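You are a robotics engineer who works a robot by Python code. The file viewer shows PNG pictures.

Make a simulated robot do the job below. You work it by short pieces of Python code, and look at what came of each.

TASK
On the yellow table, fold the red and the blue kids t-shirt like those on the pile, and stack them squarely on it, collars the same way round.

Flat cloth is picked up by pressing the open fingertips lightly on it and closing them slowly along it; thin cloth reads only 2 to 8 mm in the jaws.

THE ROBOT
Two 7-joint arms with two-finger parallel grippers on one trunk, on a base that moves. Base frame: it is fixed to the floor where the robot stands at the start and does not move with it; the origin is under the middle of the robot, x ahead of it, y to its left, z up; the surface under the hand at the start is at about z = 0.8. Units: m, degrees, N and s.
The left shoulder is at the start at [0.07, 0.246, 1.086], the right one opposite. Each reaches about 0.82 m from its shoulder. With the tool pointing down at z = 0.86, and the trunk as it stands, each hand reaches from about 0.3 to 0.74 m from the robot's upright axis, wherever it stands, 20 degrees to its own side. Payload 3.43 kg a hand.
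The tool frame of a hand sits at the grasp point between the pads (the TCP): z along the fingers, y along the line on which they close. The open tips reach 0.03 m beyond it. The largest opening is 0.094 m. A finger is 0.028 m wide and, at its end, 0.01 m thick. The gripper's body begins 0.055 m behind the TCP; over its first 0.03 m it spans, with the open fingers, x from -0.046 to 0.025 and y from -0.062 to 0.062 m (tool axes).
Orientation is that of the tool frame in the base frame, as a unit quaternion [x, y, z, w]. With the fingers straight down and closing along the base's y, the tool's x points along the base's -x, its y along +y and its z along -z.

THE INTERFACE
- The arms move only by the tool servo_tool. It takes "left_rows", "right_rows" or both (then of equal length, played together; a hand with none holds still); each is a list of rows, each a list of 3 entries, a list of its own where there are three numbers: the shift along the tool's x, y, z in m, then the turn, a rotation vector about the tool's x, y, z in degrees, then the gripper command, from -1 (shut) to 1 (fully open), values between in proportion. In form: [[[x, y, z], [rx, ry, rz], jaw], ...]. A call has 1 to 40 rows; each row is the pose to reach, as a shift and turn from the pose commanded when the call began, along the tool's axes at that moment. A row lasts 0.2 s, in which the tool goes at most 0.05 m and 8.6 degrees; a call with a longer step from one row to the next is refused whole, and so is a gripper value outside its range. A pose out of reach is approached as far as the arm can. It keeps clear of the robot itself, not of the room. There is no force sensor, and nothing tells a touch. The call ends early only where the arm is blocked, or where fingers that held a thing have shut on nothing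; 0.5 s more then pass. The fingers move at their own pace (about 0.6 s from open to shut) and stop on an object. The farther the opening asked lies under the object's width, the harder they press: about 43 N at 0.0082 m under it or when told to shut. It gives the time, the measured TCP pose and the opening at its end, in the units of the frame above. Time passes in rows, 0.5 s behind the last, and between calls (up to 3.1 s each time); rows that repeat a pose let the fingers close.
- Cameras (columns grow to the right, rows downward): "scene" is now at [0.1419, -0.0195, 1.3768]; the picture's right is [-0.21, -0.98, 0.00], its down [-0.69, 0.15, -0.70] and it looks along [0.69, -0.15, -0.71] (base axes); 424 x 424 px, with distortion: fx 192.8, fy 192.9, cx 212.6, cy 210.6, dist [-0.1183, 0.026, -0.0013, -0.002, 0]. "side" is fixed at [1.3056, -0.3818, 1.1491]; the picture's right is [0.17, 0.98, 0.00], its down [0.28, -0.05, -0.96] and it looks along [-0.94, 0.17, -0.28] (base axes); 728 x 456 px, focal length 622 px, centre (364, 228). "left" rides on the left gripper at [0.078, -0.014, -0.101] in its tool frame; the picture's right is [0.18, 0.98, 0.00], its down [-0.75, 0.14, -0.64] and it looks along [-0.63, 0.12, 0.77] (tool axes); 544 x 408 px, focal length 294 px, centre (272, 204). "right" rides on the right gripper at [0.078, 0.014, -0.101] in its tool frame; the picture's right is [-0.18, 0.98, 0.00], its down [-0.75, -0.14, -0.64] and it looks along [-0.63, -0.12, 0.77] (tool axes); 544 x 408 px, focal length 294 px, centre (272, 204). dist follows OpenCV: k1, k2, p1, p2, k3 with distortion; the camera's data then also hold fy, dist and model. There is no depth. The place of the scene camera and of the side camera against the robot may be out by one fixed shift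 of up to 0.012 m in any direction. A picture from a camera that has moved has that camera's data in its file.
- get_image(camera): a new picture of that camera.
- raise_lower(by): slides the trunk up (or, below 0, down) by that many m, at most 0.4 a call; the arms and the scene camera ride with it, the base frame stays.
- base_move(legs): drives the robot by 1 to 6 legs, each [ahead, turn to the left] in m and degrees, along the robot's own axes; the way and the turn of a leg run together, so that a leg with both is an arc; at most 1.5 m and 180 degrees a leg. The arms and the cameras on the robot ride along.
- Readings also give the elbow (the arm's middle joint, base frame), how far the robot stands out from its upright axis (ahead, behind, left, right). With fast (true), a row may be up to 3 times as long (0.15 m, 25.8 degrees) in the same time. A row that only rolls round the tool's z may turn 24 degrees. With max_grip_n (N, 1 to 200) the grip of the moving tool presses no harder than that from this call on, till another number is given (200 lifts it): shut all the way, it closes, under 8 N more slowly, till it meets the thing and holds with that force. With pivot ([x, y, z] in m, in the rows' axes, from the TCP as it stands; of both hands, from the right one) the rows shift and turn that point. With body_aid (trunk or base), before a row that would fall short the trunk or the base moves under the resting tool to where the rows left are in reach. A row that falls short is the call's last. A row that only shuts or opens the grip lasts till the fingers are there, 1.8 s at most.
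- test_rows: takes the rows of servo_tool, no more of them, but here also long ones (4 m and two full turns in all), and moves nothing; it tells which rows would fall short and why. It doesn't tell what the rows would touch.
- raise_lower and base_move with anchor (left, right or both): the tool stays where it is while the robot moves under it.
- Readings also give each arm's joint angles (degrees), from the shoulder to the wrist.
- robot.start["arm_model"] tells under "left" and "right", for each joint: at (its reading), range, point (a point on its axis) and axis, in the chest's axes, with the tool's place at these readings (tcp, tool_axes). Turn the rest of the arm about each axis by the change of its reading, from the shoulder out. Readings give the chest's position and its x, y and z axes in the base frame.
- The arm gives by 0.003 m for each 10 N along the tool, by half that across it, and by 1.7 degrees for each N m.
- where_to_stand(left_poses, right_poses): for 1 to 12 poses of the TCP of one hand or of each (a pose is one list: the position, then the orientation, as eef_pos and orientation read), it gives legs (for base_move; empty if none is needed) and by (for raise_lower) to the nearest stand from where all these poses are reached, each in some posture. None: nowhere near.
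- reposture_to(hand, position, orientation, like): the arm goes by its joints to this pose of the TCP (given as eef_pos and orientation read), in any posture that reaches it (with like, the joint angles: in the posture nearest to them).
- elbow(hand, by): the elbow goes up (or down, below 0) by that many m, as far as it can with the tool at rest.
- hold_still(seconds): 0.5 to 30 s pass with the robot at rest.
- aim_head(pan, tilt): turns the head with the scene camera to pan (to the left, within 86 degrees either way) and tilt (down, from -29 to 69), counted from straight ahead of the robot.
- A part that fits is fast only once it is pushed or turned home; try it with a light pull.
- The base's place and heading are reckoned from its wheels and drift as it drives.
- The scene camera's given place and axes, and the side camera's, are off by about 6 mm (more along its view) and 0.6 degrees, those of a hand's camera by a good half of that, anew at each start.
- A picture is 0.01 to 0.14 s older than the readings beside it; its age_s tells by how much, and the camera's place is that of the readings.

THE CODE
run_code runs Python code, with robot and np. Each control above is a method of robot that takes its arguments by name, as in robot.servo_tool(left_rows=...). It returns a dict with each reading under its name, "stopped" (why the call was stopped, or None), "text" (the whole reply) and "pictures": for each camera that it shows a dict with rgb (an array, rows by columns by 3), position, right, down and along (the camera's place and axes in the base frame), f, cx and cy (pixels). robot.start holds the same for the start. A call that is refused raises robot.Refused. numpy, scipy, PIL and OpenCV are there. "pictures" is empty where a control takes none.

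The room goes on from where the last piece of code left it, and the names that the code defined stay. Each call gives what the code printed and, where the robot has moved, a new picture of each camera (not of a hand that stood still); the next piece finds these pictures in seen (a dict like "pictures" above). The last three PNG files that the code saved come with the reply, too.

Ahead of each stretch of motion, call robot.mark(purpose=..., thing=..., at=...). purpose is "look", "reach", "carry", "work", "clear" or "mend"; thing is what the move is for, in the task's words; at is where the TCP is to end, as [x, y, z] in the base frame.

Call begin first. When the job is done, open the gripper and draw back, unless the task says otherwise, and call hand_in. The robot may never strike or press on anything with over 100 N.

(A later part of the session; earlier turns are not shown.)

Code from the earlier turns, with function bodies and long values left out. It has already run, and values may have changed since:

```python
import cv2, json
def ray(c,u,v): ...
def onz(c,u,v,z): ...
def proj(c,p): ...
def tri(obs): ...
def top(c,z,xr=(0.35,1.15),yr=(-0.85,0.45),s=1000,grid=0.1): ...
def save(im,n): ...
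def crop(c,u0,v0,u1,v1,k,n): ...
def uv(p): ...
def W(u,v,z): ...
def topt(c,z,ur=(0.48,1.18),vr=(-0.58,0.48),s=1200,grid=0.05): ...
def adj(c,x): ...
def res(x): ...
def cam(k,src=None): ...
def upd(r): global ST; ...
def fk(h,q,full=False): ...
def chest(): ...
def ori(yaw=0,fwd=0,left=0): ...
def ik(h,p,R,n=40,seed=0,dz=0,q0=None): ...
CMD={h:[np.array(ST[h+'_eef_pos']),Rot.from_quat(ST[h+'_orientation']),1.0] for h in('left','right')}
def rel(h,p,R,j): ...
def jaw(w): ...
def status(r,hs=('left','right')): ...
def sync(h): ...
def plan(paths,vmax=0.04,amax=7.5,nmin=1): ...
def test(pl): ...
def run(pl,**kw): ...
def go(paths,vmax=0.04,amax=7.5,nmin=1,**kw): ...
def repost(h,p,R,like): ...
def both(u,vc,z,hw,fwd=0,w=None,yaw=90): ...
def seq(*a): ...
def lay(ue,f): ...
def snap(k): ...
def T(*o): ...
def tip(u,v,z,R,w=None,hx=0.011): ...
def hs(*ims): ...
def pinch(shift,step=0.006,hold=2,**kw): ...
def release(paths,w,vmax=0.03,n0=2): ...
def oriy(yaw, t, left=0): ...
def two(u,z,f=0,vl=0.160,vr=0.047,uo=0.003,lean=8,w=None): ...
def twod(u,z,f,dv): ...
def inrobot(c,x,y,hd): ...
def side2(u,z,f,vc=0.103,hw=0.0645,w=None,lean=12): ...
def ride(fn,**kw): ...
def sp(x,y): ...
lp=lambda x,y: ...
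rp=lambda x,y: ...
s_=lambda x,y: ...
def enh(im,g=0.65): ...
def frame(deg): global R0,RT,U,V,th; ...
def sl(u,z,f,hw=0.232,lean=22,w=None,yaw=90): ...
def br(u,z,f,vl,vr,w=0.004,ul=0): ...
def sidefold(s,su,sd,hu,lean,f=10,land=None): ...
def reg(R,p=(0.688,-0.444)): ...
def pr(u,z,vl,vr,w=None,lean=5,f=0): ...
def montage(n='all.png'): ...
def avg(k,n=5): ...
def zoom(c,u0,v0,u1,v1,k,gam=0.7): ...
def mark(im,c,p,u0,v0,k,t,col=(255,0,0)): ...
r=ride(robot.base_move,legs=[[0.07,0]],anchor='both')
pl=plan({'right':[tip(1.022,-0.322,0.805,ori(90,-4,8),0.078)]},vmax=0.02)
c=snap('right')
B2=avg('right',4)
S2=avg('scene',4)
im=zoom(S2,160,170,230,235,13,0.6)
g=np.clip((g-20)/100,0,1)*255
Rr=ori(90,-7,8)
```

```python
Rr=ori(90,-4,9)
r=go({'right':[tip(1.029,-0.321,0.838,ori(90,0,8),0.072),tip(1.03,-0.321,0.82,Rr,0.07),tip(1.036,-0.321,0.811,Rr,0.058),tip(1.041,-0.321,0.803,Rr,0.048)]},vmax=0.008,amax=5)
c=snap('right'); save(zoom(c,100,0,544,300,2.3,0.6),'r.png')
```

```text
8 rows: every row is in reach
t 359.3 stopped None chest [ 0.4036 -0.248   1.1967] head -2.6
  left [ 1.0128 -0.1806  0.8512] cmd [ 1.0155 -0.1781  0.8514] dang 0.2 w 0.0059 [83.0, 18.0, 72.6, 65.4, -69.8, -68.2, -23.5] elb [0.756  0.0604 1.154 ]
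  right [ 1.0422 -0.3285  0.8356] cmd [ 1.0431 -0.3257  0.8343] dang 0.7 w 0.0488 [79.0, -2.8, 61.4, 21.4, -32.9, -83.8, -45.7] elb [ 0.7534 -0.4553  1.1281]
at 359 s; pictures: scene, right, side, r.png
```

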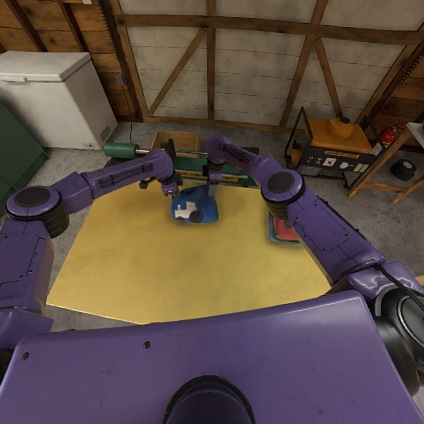

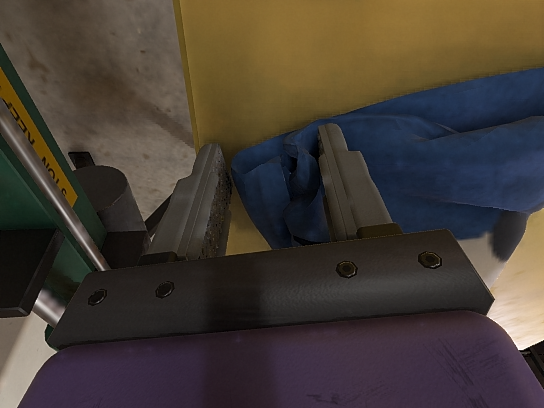

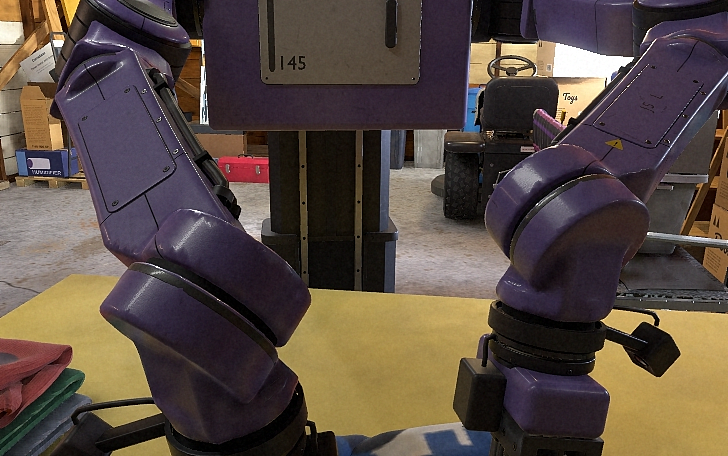

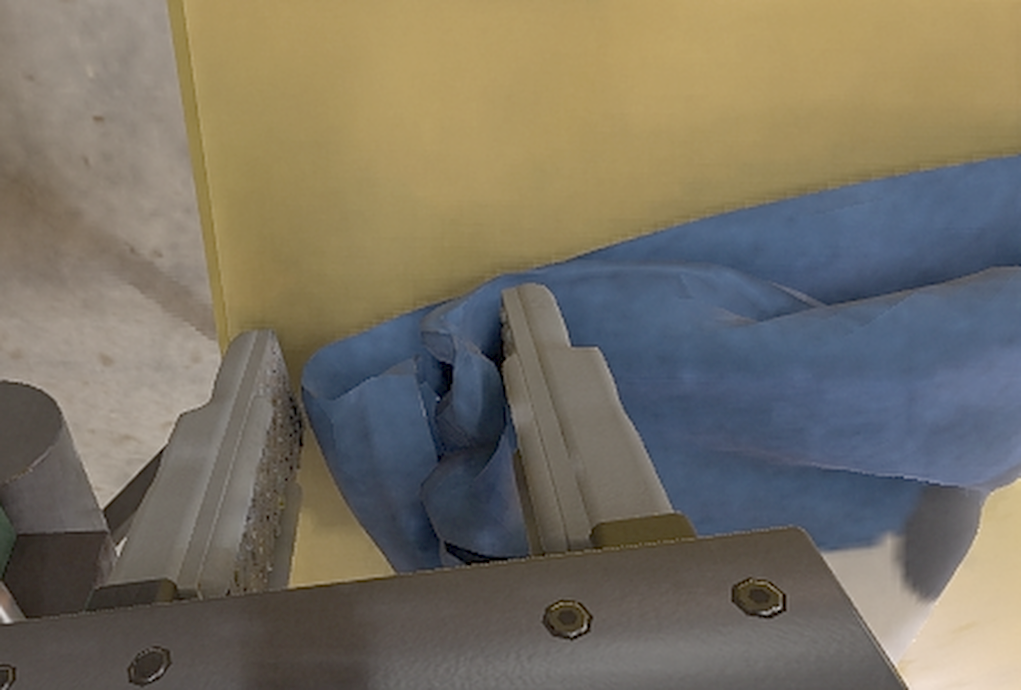

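```python
r=pinch({'right':(-0.017,0.005,-0.0005)},step=0.006)
c=snap('right'); save(zoom(c,100,0,544,300,2.3,0.6),'r.png')
```

```text
t 361.4 stopped None chest [ 0.4035 -0.2484  1.1968] head -2.6
  left [ 1.0128 -0.1808  0.8514] cmd [ 1.0155 -0.1781  0.8514] dang 0.2 w 0.0059 [83.0, 18.0, 72.6, 65.4, -69.8, -68.2, -23.5] elb [0.756  0.0604 1.154 ]
  right [ 1.0273 -0.3239  0.8366] cmd [ 1.0261 -0.3207  0.8338] dang 0.7 w 0.0085 [83.6, 3.6, 58.8, 37.7, -35.7, -77.2, -40.7] elb [ 0.7609 -0.488   1.149 ]
at 361 s; pictures: scene, right, side, r.png
```

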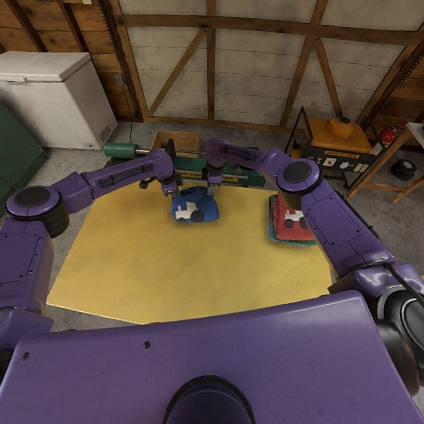

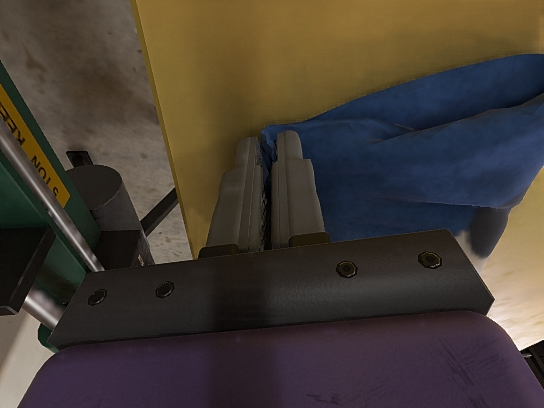

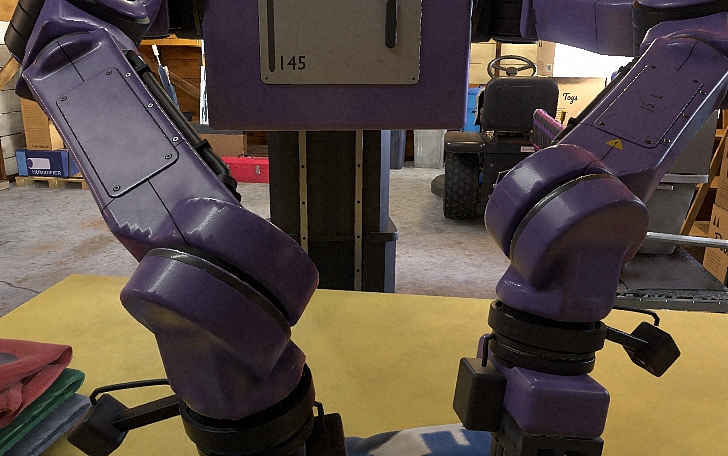

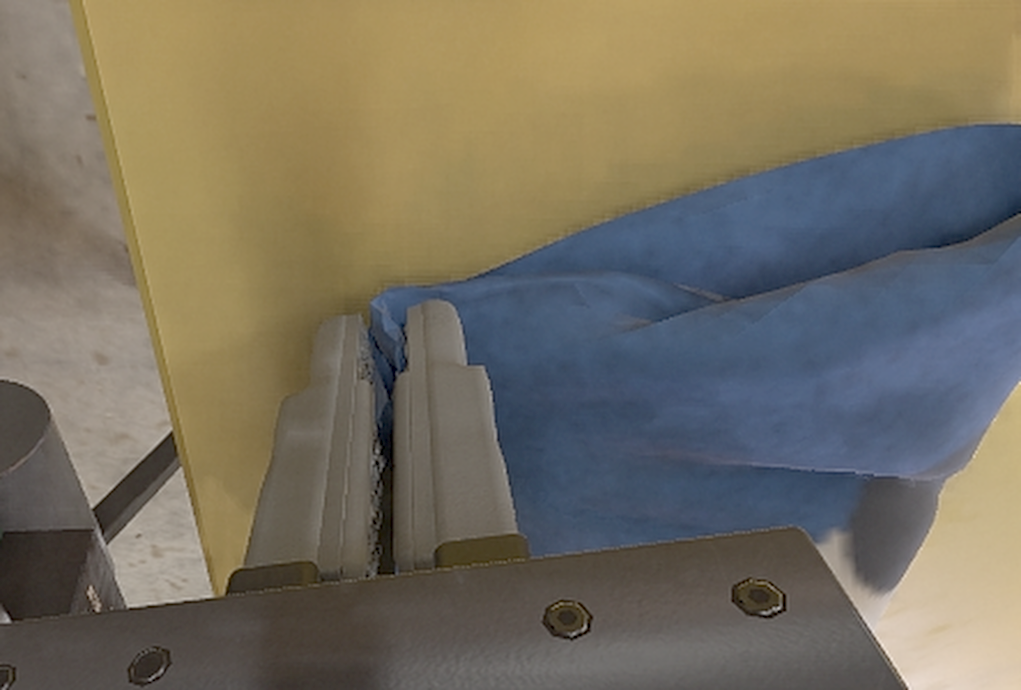

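```python
robot.mark(purpose="carry",thing="blue t-shirt",at=list(map(float,W(0.87,-0.25,1.12))))
P=seq(pr(1.01,0.865,-0.182,-0.318,None,8,0),pr(0.965,0.935,-0.182,-0.318,None,8,0),pr(0.905,1.0,-0.182,-0.318,None,8,0),pr(0.87,1.09,-0.182,-0.318,None,8,0))
r=go(P,vmax=0.025)
c2=snap('scene'); save(zoom(c2,140,140,240,250,9,0.6),'sc.png')
```

```text
14 rows: every row is in reach
t 364.7 stopped None chest [ 0.4043 -0.2484  1.1965] head -2.6
  left [ 0.8674 -0.1799  1.1211] cmd [ 0.87   -0.1778  1.1212] dang 0.3 w 0.0059 [117.0, 35.3, 77.6, 103.4, -35.0, -97.2, 4.9] elb [0.7033 0.1411 1.306 ]
  right [ 0.8702 -0.3221  1.1208] cmd [ 0.87   -0.3222  1.1212] dang 0.7 w 0.0081 [132.2, 30.0, 59.7, 102.6, -27.1, -84.9, -6.9] elb [ 0.6787 -0.6178  1.363 ]
at 366 s; pictures: scene, right, left, side, sc.png
```

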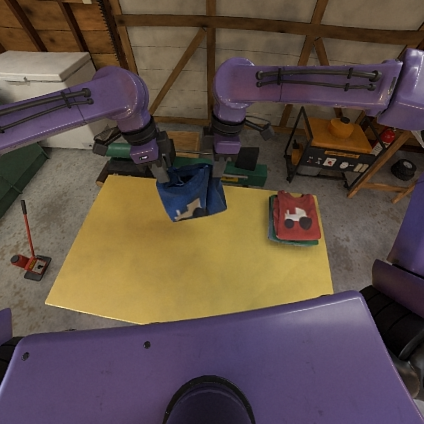

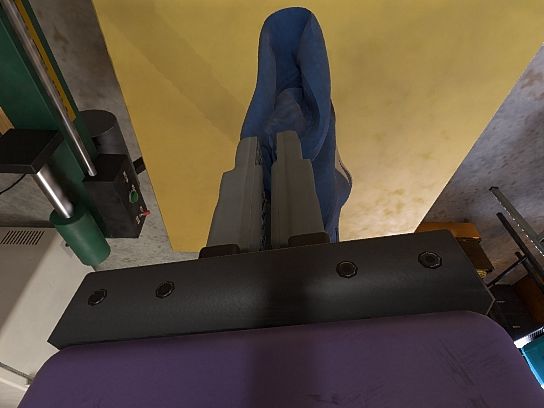

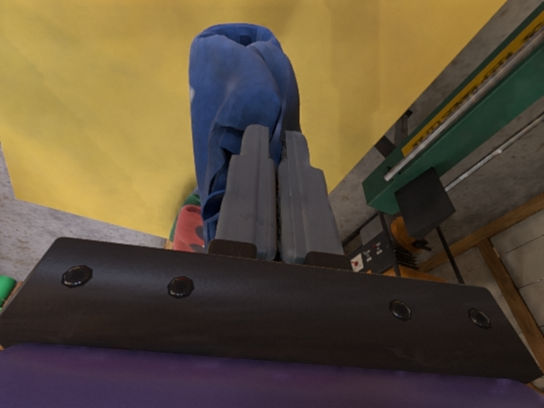

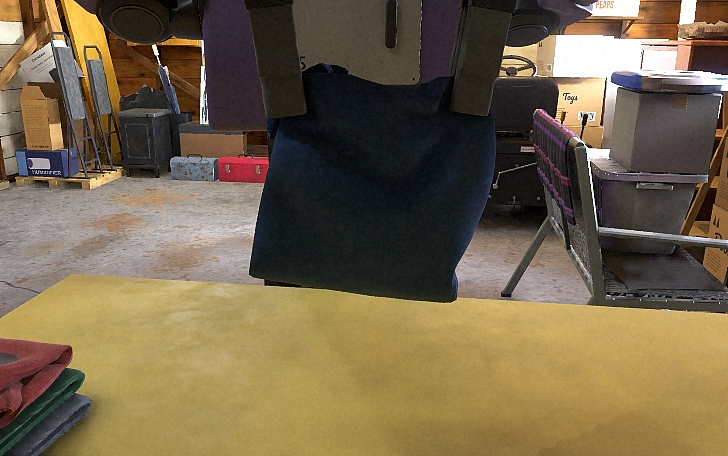

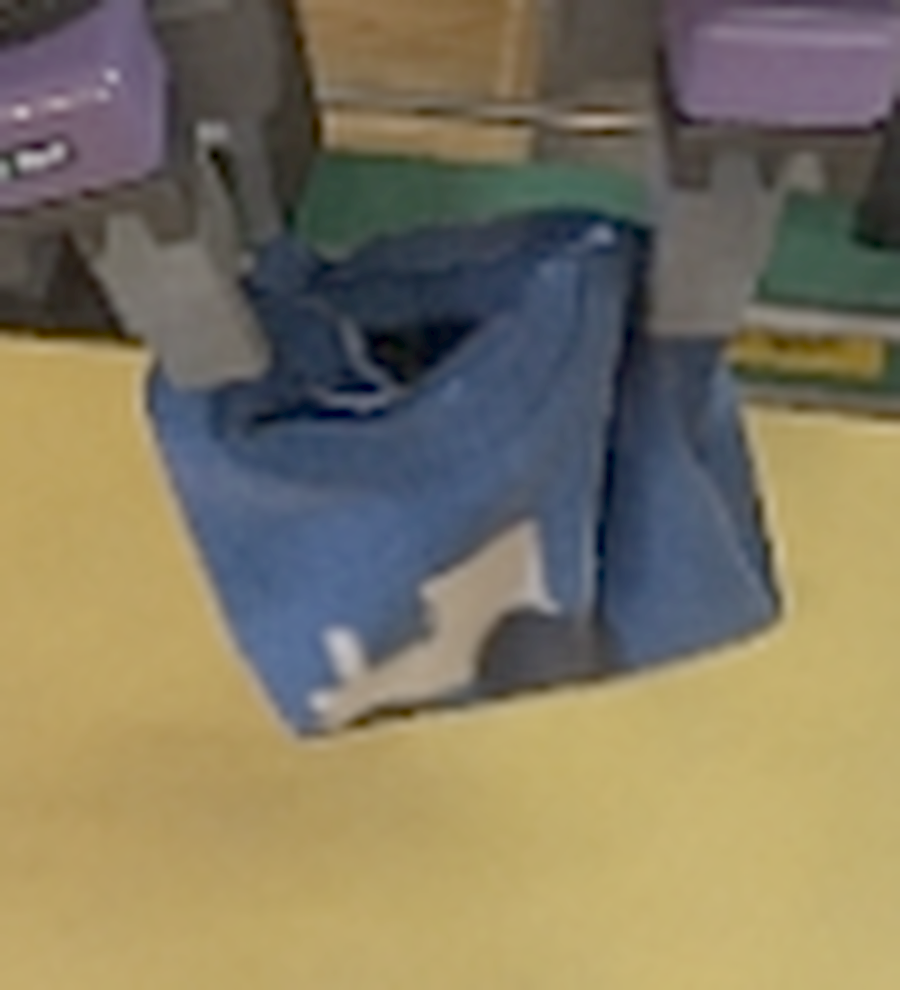

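```python
H={k:avg(k,4) for k in ['scene','right','left','side']}
def gz(c,u0,v0,u1,v1,k,lo,hi):
    g=c['rgb'][v0:v1,u0:u1,2].astype(float); g=cv2.resize(g,None,fx=k,fy=k,interpolation=cv2.INTER_LANCZOS4); g=np.clip((g-lo)/(hi-lo),0,1)*255
    return np.ascontiguousarray(np.dstack([g]*3).astype(np.uint8))
save(np.hstack([gz(H['left'],170,0,330,250,4,20,170),gz(H['right'],220,0,380,250,4,10,120)]),'lr.png')
save(gz(H['side'],230,40,520,320,3.3,5,60),'sd.png')
print('R',T((H['side'],250,275),(H['right'],275,12)),T((H['scene'],226.5,209),(H['right'],305,12)))
print('L',T((H['side'],455,300),(H['left'],268,28)),T((H['scene'],173,222),(H['left'],193,42)))
```

```text
R (array([ 0.8588, -0.3496,  0.9688]), [0.0026, 0.0026]) (array([ 0.8362, -0.3504,  0.9668]), [0.0034, 0.0034])
L (array([ 0.8588, -0.1796,  0.9411]), [0.0026, 0.0026]) (array([ 0.8059, -0.1881,  0.973 ]), [0.001, 0.001])
at 366 s; pictures: lr.png, sd.png
```

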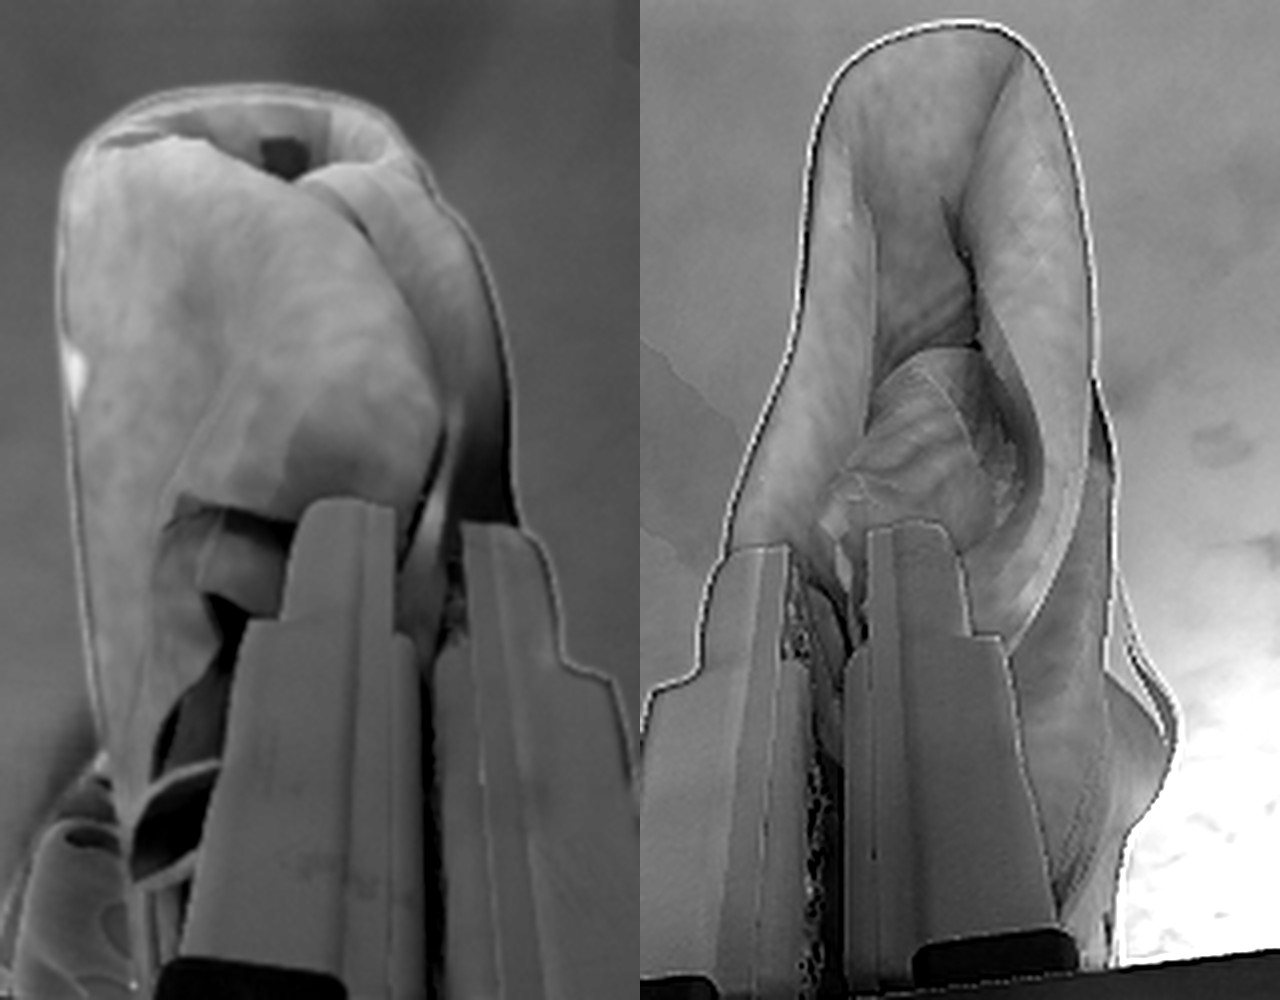

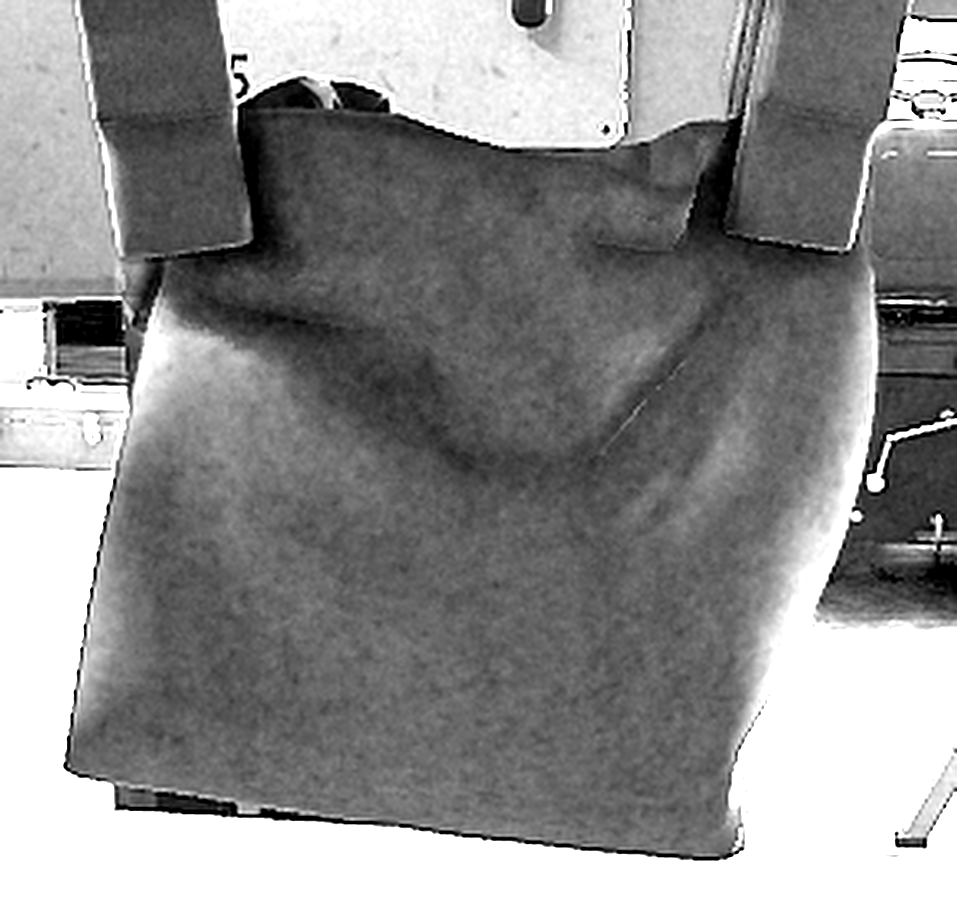

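```python
robot.mark(purpose="carry",thing="blue t-shirt",at=[0.748,-0.636,1.08])
r=ride(robot.base_move,legs=[[0,-31]])
frame(-16.8)
def p2(ul,zl,ur,zr,vl=-0.325,vr=-0.461,w=None,lean=10,f=0): return {'left':tip(ul,vl,zl,ori(-90,f,-lean),w),'right':tip(ur,vr,zr,ori(90,f,lean),w)}
status(r)
for f in [-15,-10,-5,0,5]:
    P=seq(p2(0.9,1.06,0.9,1.042),p2(0.9,1.02,0.9,0.997),p2(0.99,0.98,0.975,0.965,f=f/2),p2(1.037,0.89,1.016,0.89,f=f))
    print(f,test(plan(P,vmax=0.03)))
```

```text
t 368.8 stopped None chest [ 0.4041 -0.2487  1.1958] head -32.9
  left [ 0.8389 -0.4219  1.1209] cmd [ 0.8423 -0.4214  1.121 ] dang 0.3 w 0.0052 [116.4, 35.4, 78.3, 103.3, -34.9, -98.2, 5.2] elb [ 0.8597 -0.0621  1.303 ]
  right [ 0.7701 -0.5463  1.1202] cmd [ 0.7698 -0.5463  1.1206] dang 0.7 w 0.0078 [132.2, 29.9, 59.7, 102.5, -27.0, -84.9, -7.1] elb [ 0.4565 -0.705   1.362 ]
t 368.8 stopped None chest [ 0.4528 -0.142   1.1958] head -32.9
  left [ 0.9168 -0.2032  1.1209] cmd [ 0.9199 -0.2019  1.121 ] dang 0.3 w 0.0052 [116.4, 35.4, 78.3, 103.3, -34.9, -98.2, 5.2] elb [0.8487 0.1507 1.303 ]
  right [ 0.8806 -0.3407  1.1202] cmd [ 0.8803 -0.3408  1.1206] dang 0.7 w 0.0078 [132.2, 29.9, 59.7, 102.5, -27.0, -84.9, -7.1] elb [ 0.6155 -0.5715  1.362 ]
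13 rows: right hand would fall short: row 13 (row 13: the arm is stretched; short by 0.01 m and 1.0 degrees; the last pose is in reach with the trunk moved by -0.1 m; with body_aid the robot looks for a place from which the rows are in reach)
-15 False
13 rows: every row is in reach
-10 True
13 rows: every row is in reach
-5 True
13 rows: every row is in reach
0 True
13 rows: every row is in reach
5 True
at 370 s; pictures: scene, right, left, side
```

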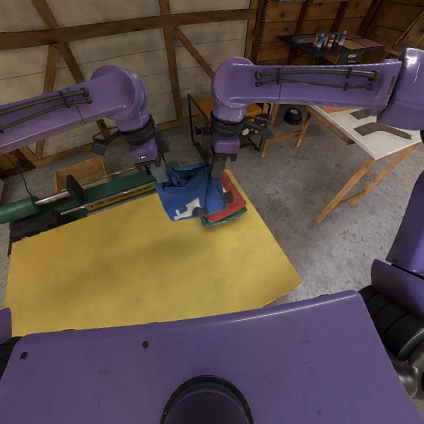

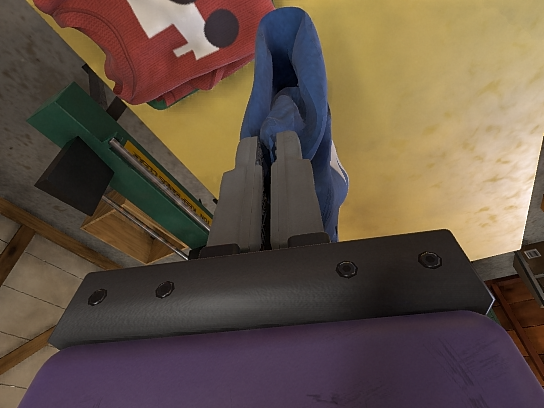

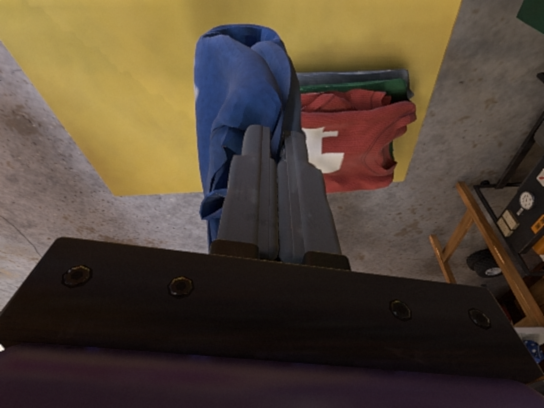

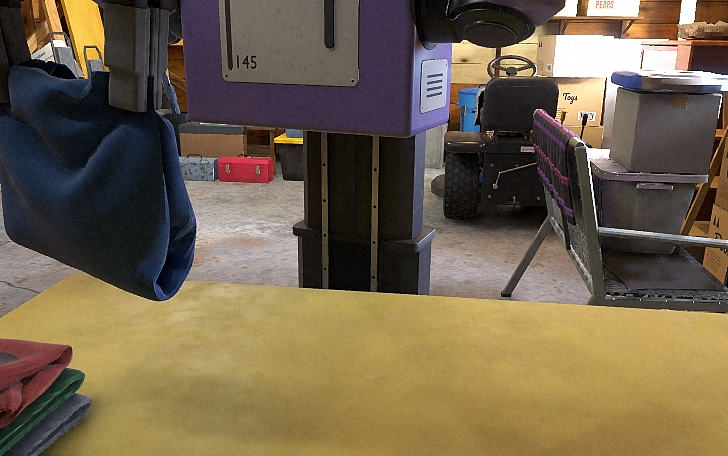

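```python
G={k:avg(k,3) for k in ['scene','right','left','side']}
a=topt(G['left'],0.835,(0.82,1.14),(-0.54,-0.26),2000,0.02); b=topt(G['right'],0.87,(0.82,1.14),(-0.54,-0.26),2000,0.02); d=topt(G['scene'],0.87,(0.82,1.14),(-0.54,-0.26),2000,0.02)
save(np.hstack([enh(a),enh(b),enh(d)]),'top.png')
print('L',T((G['side'],160,300),(G['left'],262,26)),T((G['scene'],173,221),(G['left'],198,42)))
print('R',T((G['side'],10,240),(G['right'],272,10)))
```

```text
L (array([ 0.907 , -0.2013,  0.938 ]), [0.005, 0.005]) (array([ 0.859 , -0.1946,  0.9714]), [0.0018, 0.0018])
R (array([ 0.8631, -0.3674,  0.9673]), [0.0005, 0.0005])
at 370 s; pictures: top.png
```

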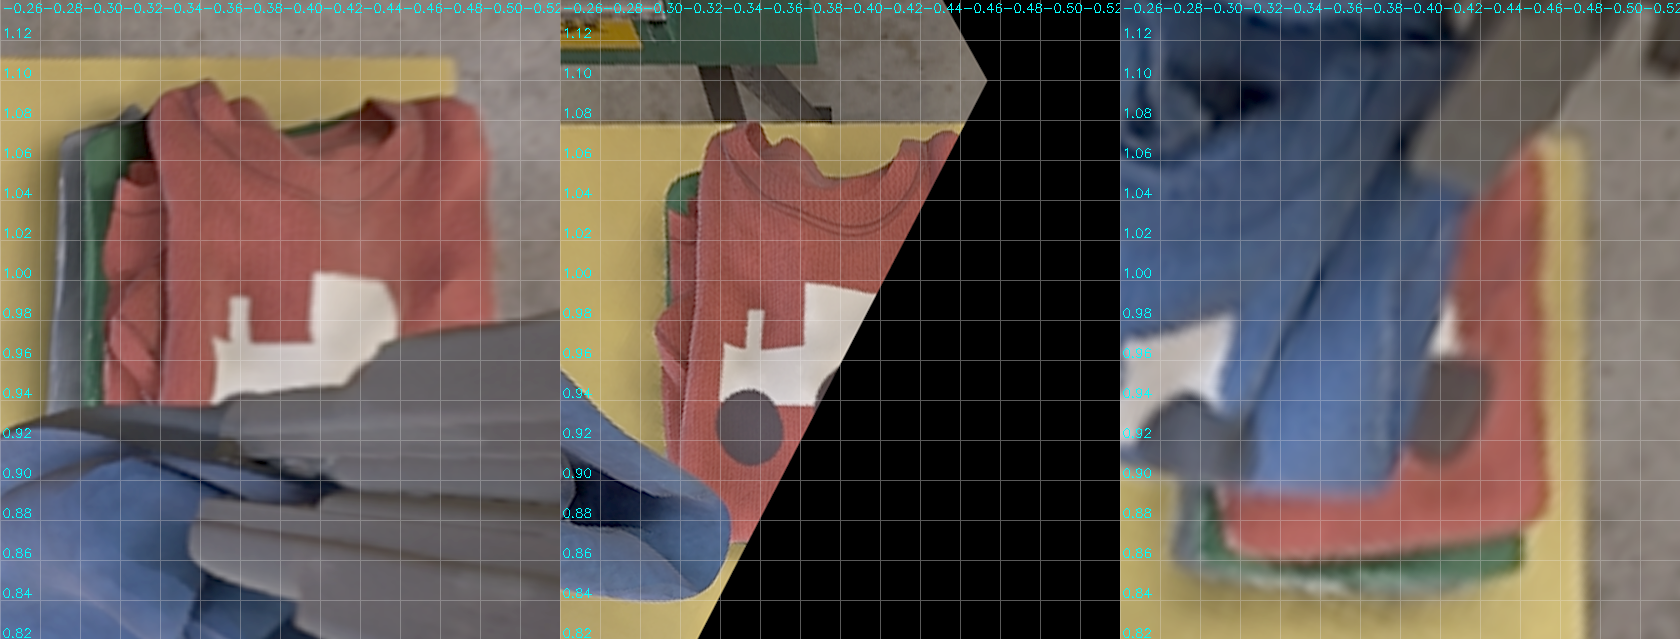

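```python
robot.mark(purpose="carry",thing="blue t-shirt",at=list(map(float,W(0.9,-0.393,1.075))))
r=go(seq(p2(0.9,1.052,0.9,1.034)),vmax=0.025)
G={k:avg(k,3) for k in ['scene','right','left','side']}
save(zoom(G['scene'],170,160,270,260,9,0.6),'sc.png')
```

```text
6 rows: every row is in reach
t 371.9 stopped None chest [ 0.4527 -0.1409  1.1953] head -32.9
  left [ 0.8964 -0.3202  1.0842] cmd [ 0.9    -0.3198  1.0835] dang 0.5 w 0.0052 [113.6, 14.5, 75.8, 90.8, -42.0, -85.8, 22.5] elb [0.8567 0.0445 1.304 ]
  right [ 0.8985 -0.4656  1.0659] cmd [ 0.9    -0.4662  1.0655] dang 0.9 w 0.0078 [121.7, 44.1, 58.5, 96.4, -33.2, -90.0, -36.5] elb [ 0.5932 -0.6294  1.301 ]
at 373 s; pictures: scene, right, left, side, sc.png
```

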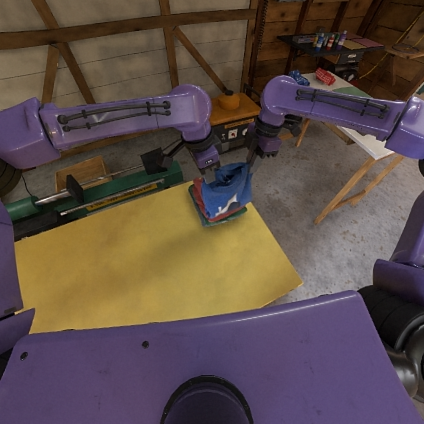

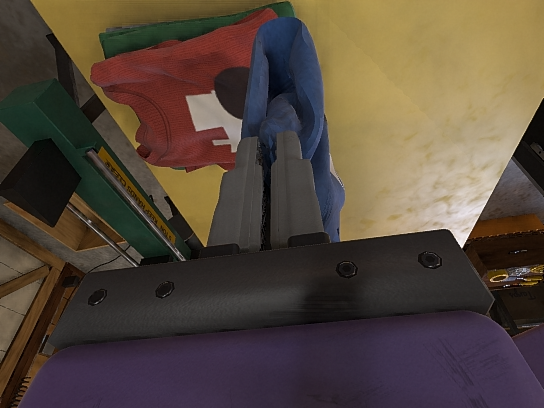

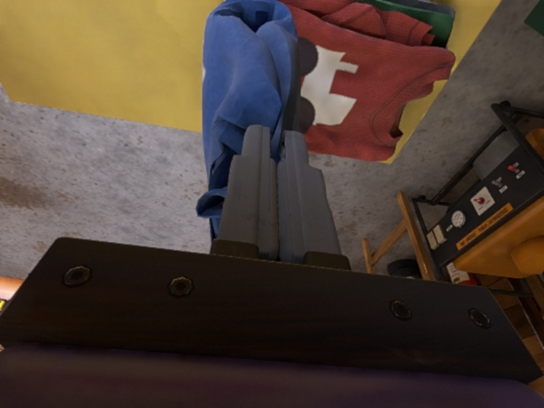

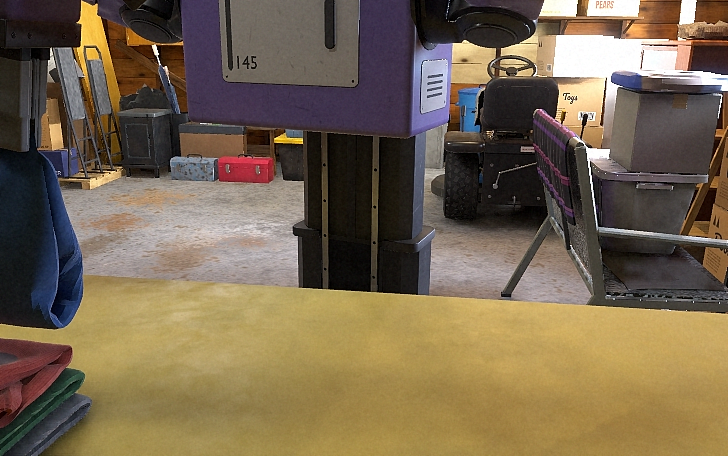

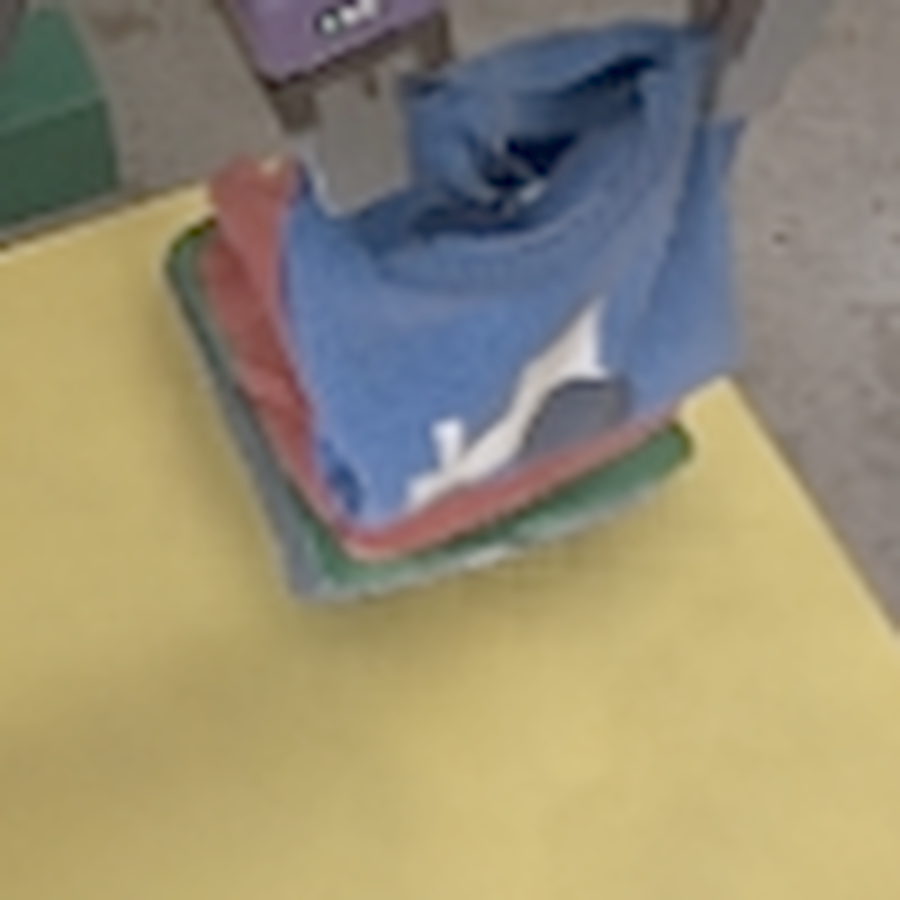

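```python
print('L low',T((G['side'],58,327),(G['left'],262,0)),T((G['side'],58,327),(G['scene'],205.5,211)))
print('L near',T((G['side'],81,290),(G['left'],210,18)),T((G['scene'],210,219),(G['left'],210,18)))
print('R near',T((G['scene'],252,201),(G['right'],298,20)))
print('red near L',T((G['side'],72,352),(G['scene'],210,222)))
for z in [0.9,0.91,0.92]: print(uv(onz(G['right'],262,24,z)),uv(onz(G['right'],298,20,z)),uv(onz(G['side'],58,327,z)))
crop(G['side'],0,100,160,456,3,'sd.png')
```

```text
L low (array([ 0.8836, -0.3121,  0.8945]), [0.0043, 0.0043]) (array([ 0.8936, -0.3118,  0.9   ]), [0.0014, 0.0014])
L near (array([ 0.8428, -0.3199,  0.9137]), [0.0025, 0.0025]) (array([ 0.8455, -0.3125,  0.929 ]), [0.0041, 0.0041])
R near (array([ 0.8687, -0.4806,  0.9014]), [0.0035, 0.0035])
red near L (array([ 0.8678, -0.3181,  0.8611]), [0.0003, 0.0003])
[ 0.8991 -0.4811  0.9   ] [ 0.8715 -0.478   0.9   ] [ 0.894  -0.3099  0.9   ]
[ 0.8985 -0.4842  0.91  ] [ 0.872  -0.4813  0.91  ] [ 0.9128 -0.2967  0.91  ]
[ 0.8979 -0.4874  0.92  ] [ 0.8724 -0.4846  0.92  ] [ 0.9315 -0.2834  0.92  ]
at 373 s; pictures: sd.png
```

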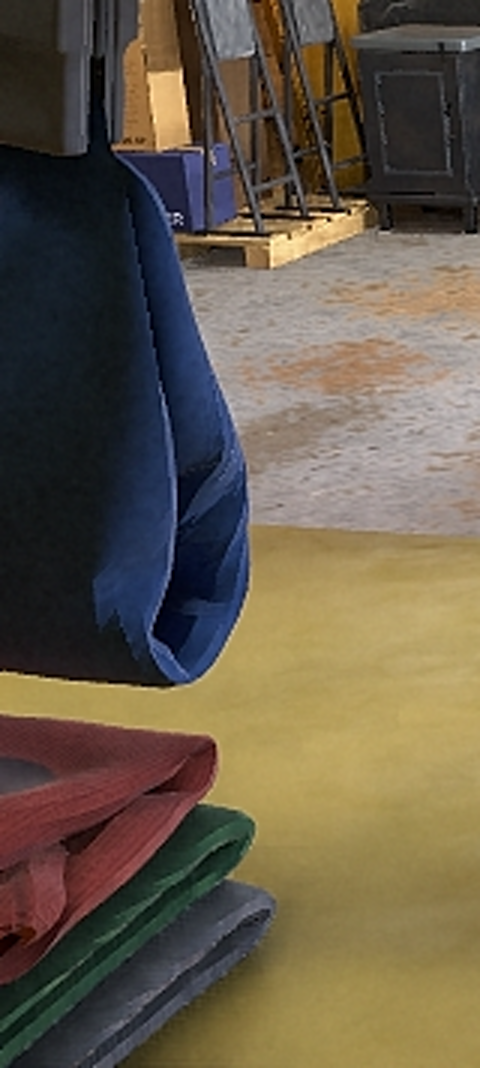

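```python
robot.mark(purpose="carry",thing="blue t-shirt",at=list(map(float,W(1.02,-0.39,0.945))))
k=dict(vl=-0.323,vr=-0.459)
P=seq(p2(0.901,1.02,0.901,1.0,**k),p2(0.951,1.003,0.942,0.984,f=-4,**k),p2(1.002,0.963,0.985,0.95,f=-7,**k),p2(1.029,0.92,1.008,0.914,f=-8,**k))
r=go(P,vmax=0.018)
G={k:avg(k,2) for k in ['scene','side']}
save(enh(topt(G['scene'],0.895,(0.82,1.14),(-0.54,-0.26),2600,0.02)),'top.png')
crop(G['side'],0,200,200,456,3.5,'sd.png')
```

```text
12 rows: every row is in reach
t 375.7 stopped None chest [ 0.4525 -0.1414  1.1952] head -32.9
  left [ 1.0304 -0.3192  0.9524] cmd [ 1.0331 -0.3178  0.9511] dang 0.7 w 0.0052 [91.1, 3.9, 74.8, 48.9, -40.8, -88.5, -6.1] elb [ 0.8648 -0.0136  1.193 ]
  right [ 1.0105 -0.4656  0.9456] cmd [ 1.0121 -0.4642  0.9451] dang 0.4 w 0.0078 [96.3, 15.1, 59.0, 46.2, -23.9, -96.4, -52.7] elb [ 0.7123 -0.5256  1.212 ]
at 377 s; pictures: scene, right, left, side, top.png, sd.png
```

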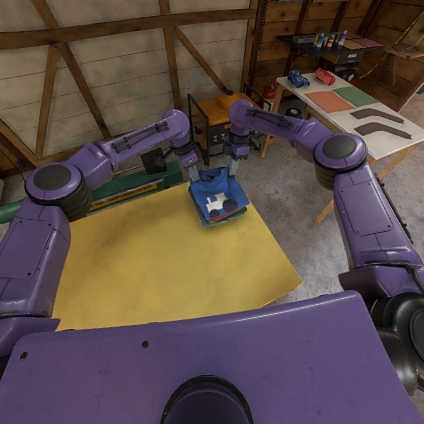

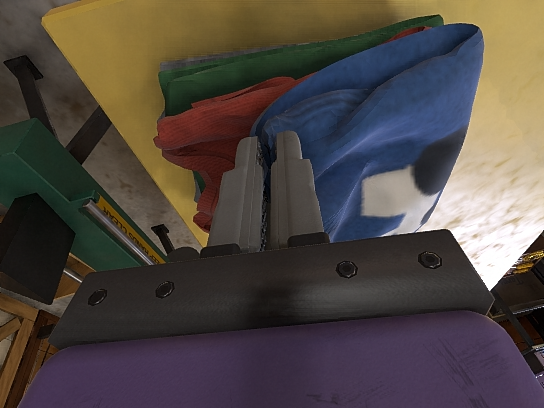

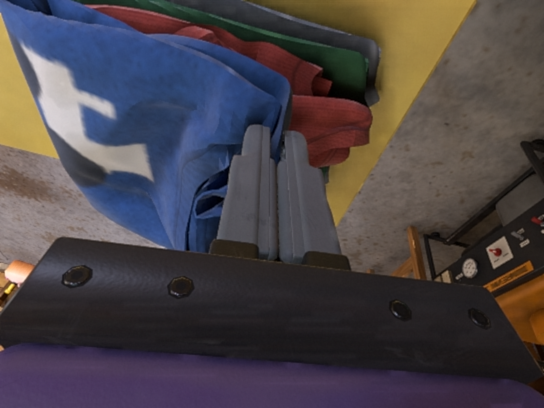

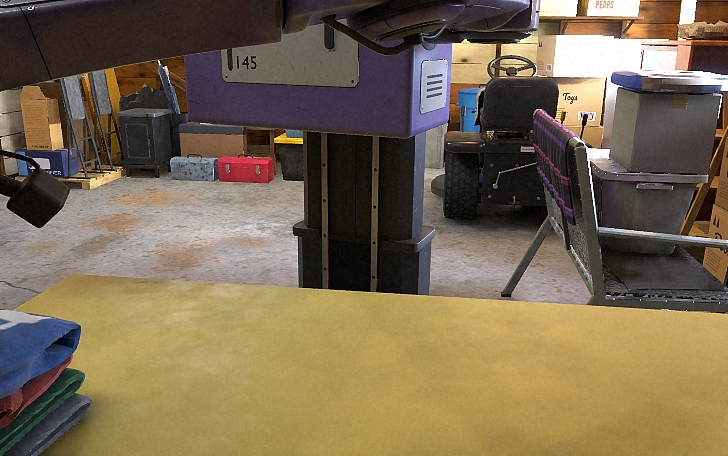

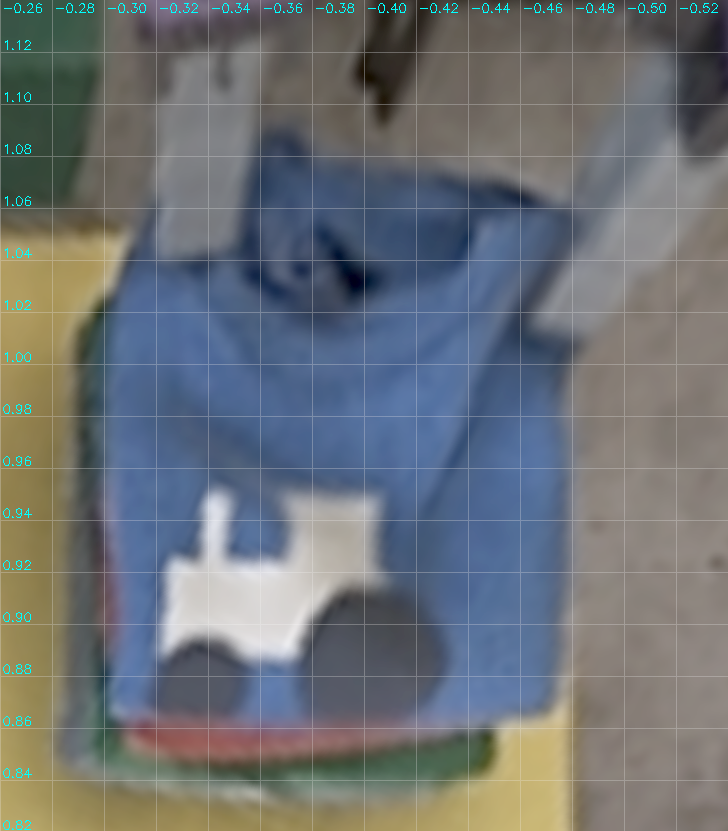

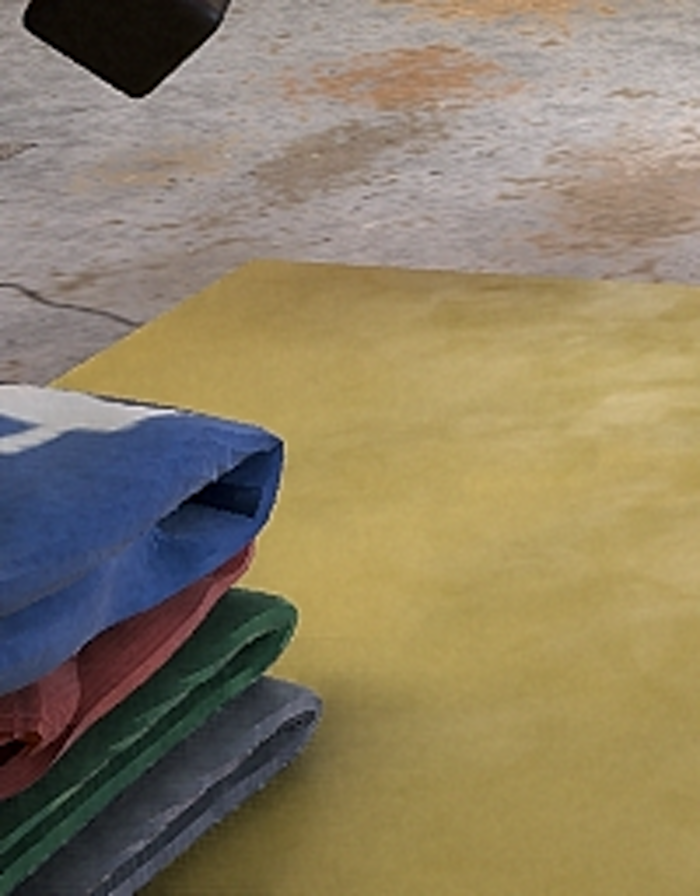

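```python
robot.mark(purpose="carry",thing="blue t-shirt",at=list(map(float,W(1.03,-0.39,0.915))))
r=go(seq(p2(1.038,0.9,1.017,0.897,f=-8,**k),p2(1.043,0.884,1.022,0.882,f=-6,**k)),vmax=0.015)
robot.mark(purpose="clear",thing="blue t-shirt",at=list(map(float,W(1.03,-0.39,0.98))))
r=release(seq(p2(1.047,0.915,1.028,0.915,vl=-0.318,vr=-0.464,f=-4,w=0.03),p2(1.04,0.955,1.03,0.955,vl=-0.315,vr=-0.467,f=0,w=0.035)),0.024,vmax=0.02)
G={k_:avg(k_,2) for k_ in ['scene','side','left','right']}
a=topt(G['left'],0.89,(0.82,1.14),(-0.54,-0.26),2000,0.02); b=topt(G['right'],0.89,(0.82,1.14),(-0.54,-0.26),2000,0.02); d=topt(G['scene'],0.89,(0.82,1.14),(-0.54,-0.26),2000,0.02)
save(np.hstack([enh(a),enh(b),enh(d)]),'top.png')
```

```text
3 rows: every row is in reach
t 378.9 stopped None chest [ 0.4529 -0.1417  1.1952] head -32.9
  left [ 1.0427 -0.3195  0.9168] cmd [ 1.0461 -0.3178  0.9153] dang 0.2 w 0.0052 [87.6, 0.8, 72.9, 42.6, -43.0, -85.1, -11.1] elb [ 0.8597 -0.0277  1.174 ]
  right [ 1.0234 -0.4657  0.9141] cmd [ 1.0251 -0.4642  0.9133] dang 0.6 w 0.0078 [92.1, 11.9, 58.3, 39.9, -25.8, -92.2, -57.1] elb [ 0.7193 -0.5108  1.19  ]
6 rows: every row is in reach
t 382.1 stopped None chest [ 0.4526 -0.1415  1.1964] head -32.9
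  left [ 1.0366 -0.3111  0.9879] cmd [ 1.04   -0.3098  0.9865] dang 0.5 w 0.0359 [97.4, 8.9, 73.0, 60.3, -47.1, -83.6, -1.9] elb [0.8709 0.0112 1.225 ]
  right [ 1.0284 -0.4735  0.9876] cmd [ 1.03   -0.4722  0.9865] dang 0.7 w 0.0359 [101.1, 19.1, 61.0, 51.9, -29.2, -90.2, -53.9] elb [ 0.7007 -0.5426  1.236 ]
at 382 s; pictures: scene, right, left, side, top.png
```

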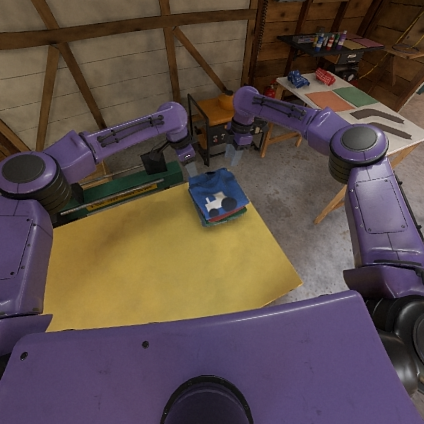

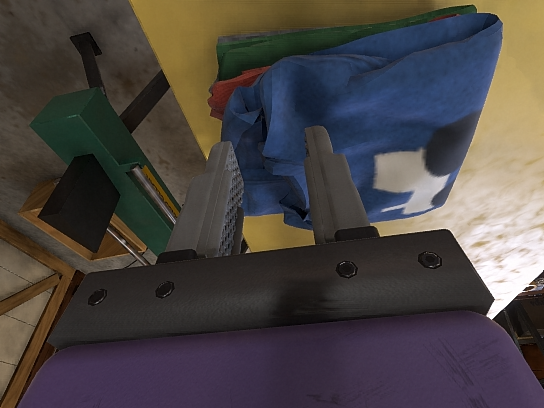

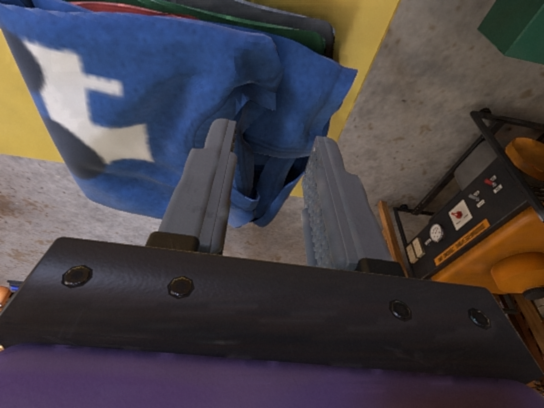

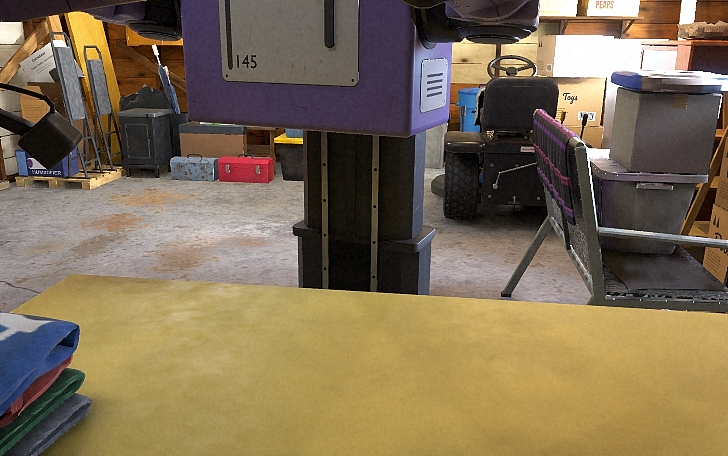

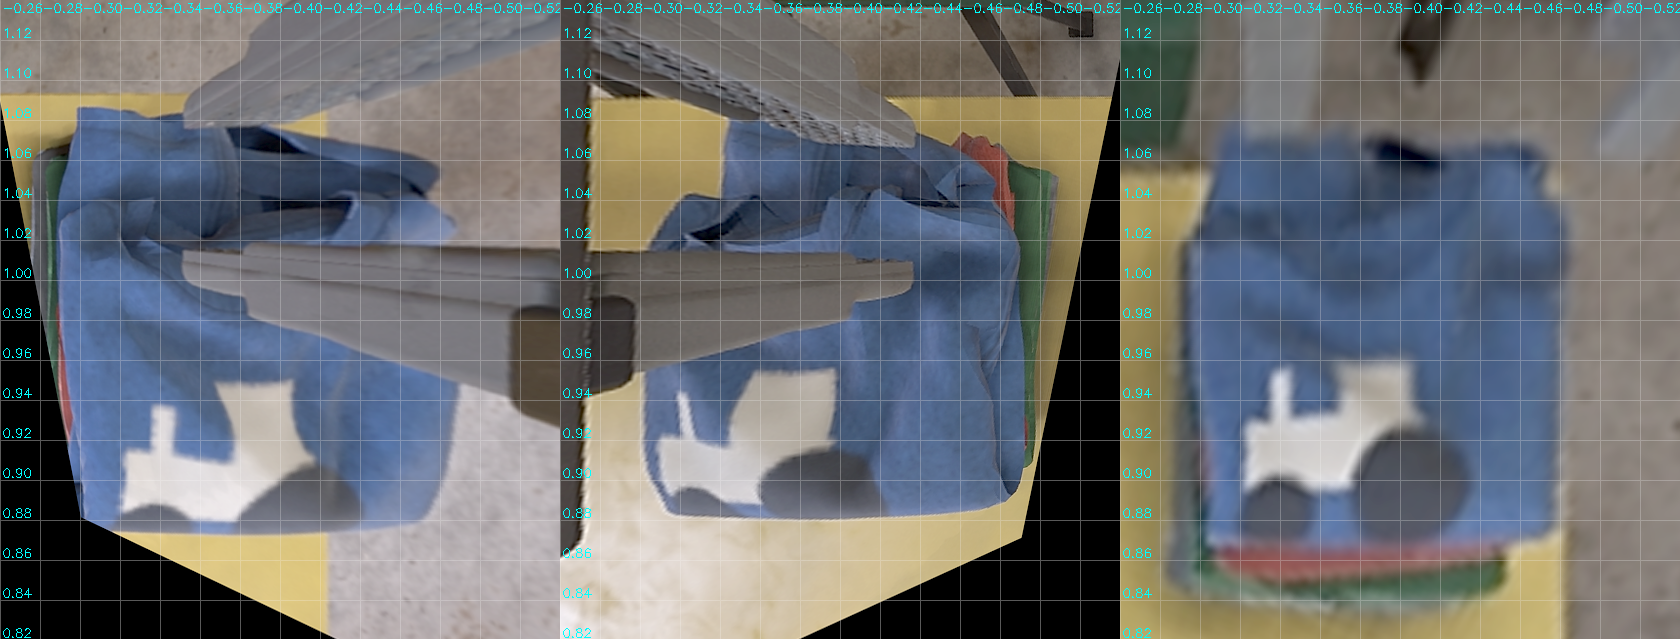

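```python
G={k_:avg(k_,4) for k_ in ['scene','side','left','right']}
save(zoom(G['left'],120,0,380,250,4,0.65),'l.png')
save(zoom(G['right'],190,30,430,250,4.4,0.6),'r.png')
save(zoom(G['scene'],178,158,258,238,12,0.7),'sc.png')
```

```text
at 382 s; pictures: l.png, r.png, sc.png
```

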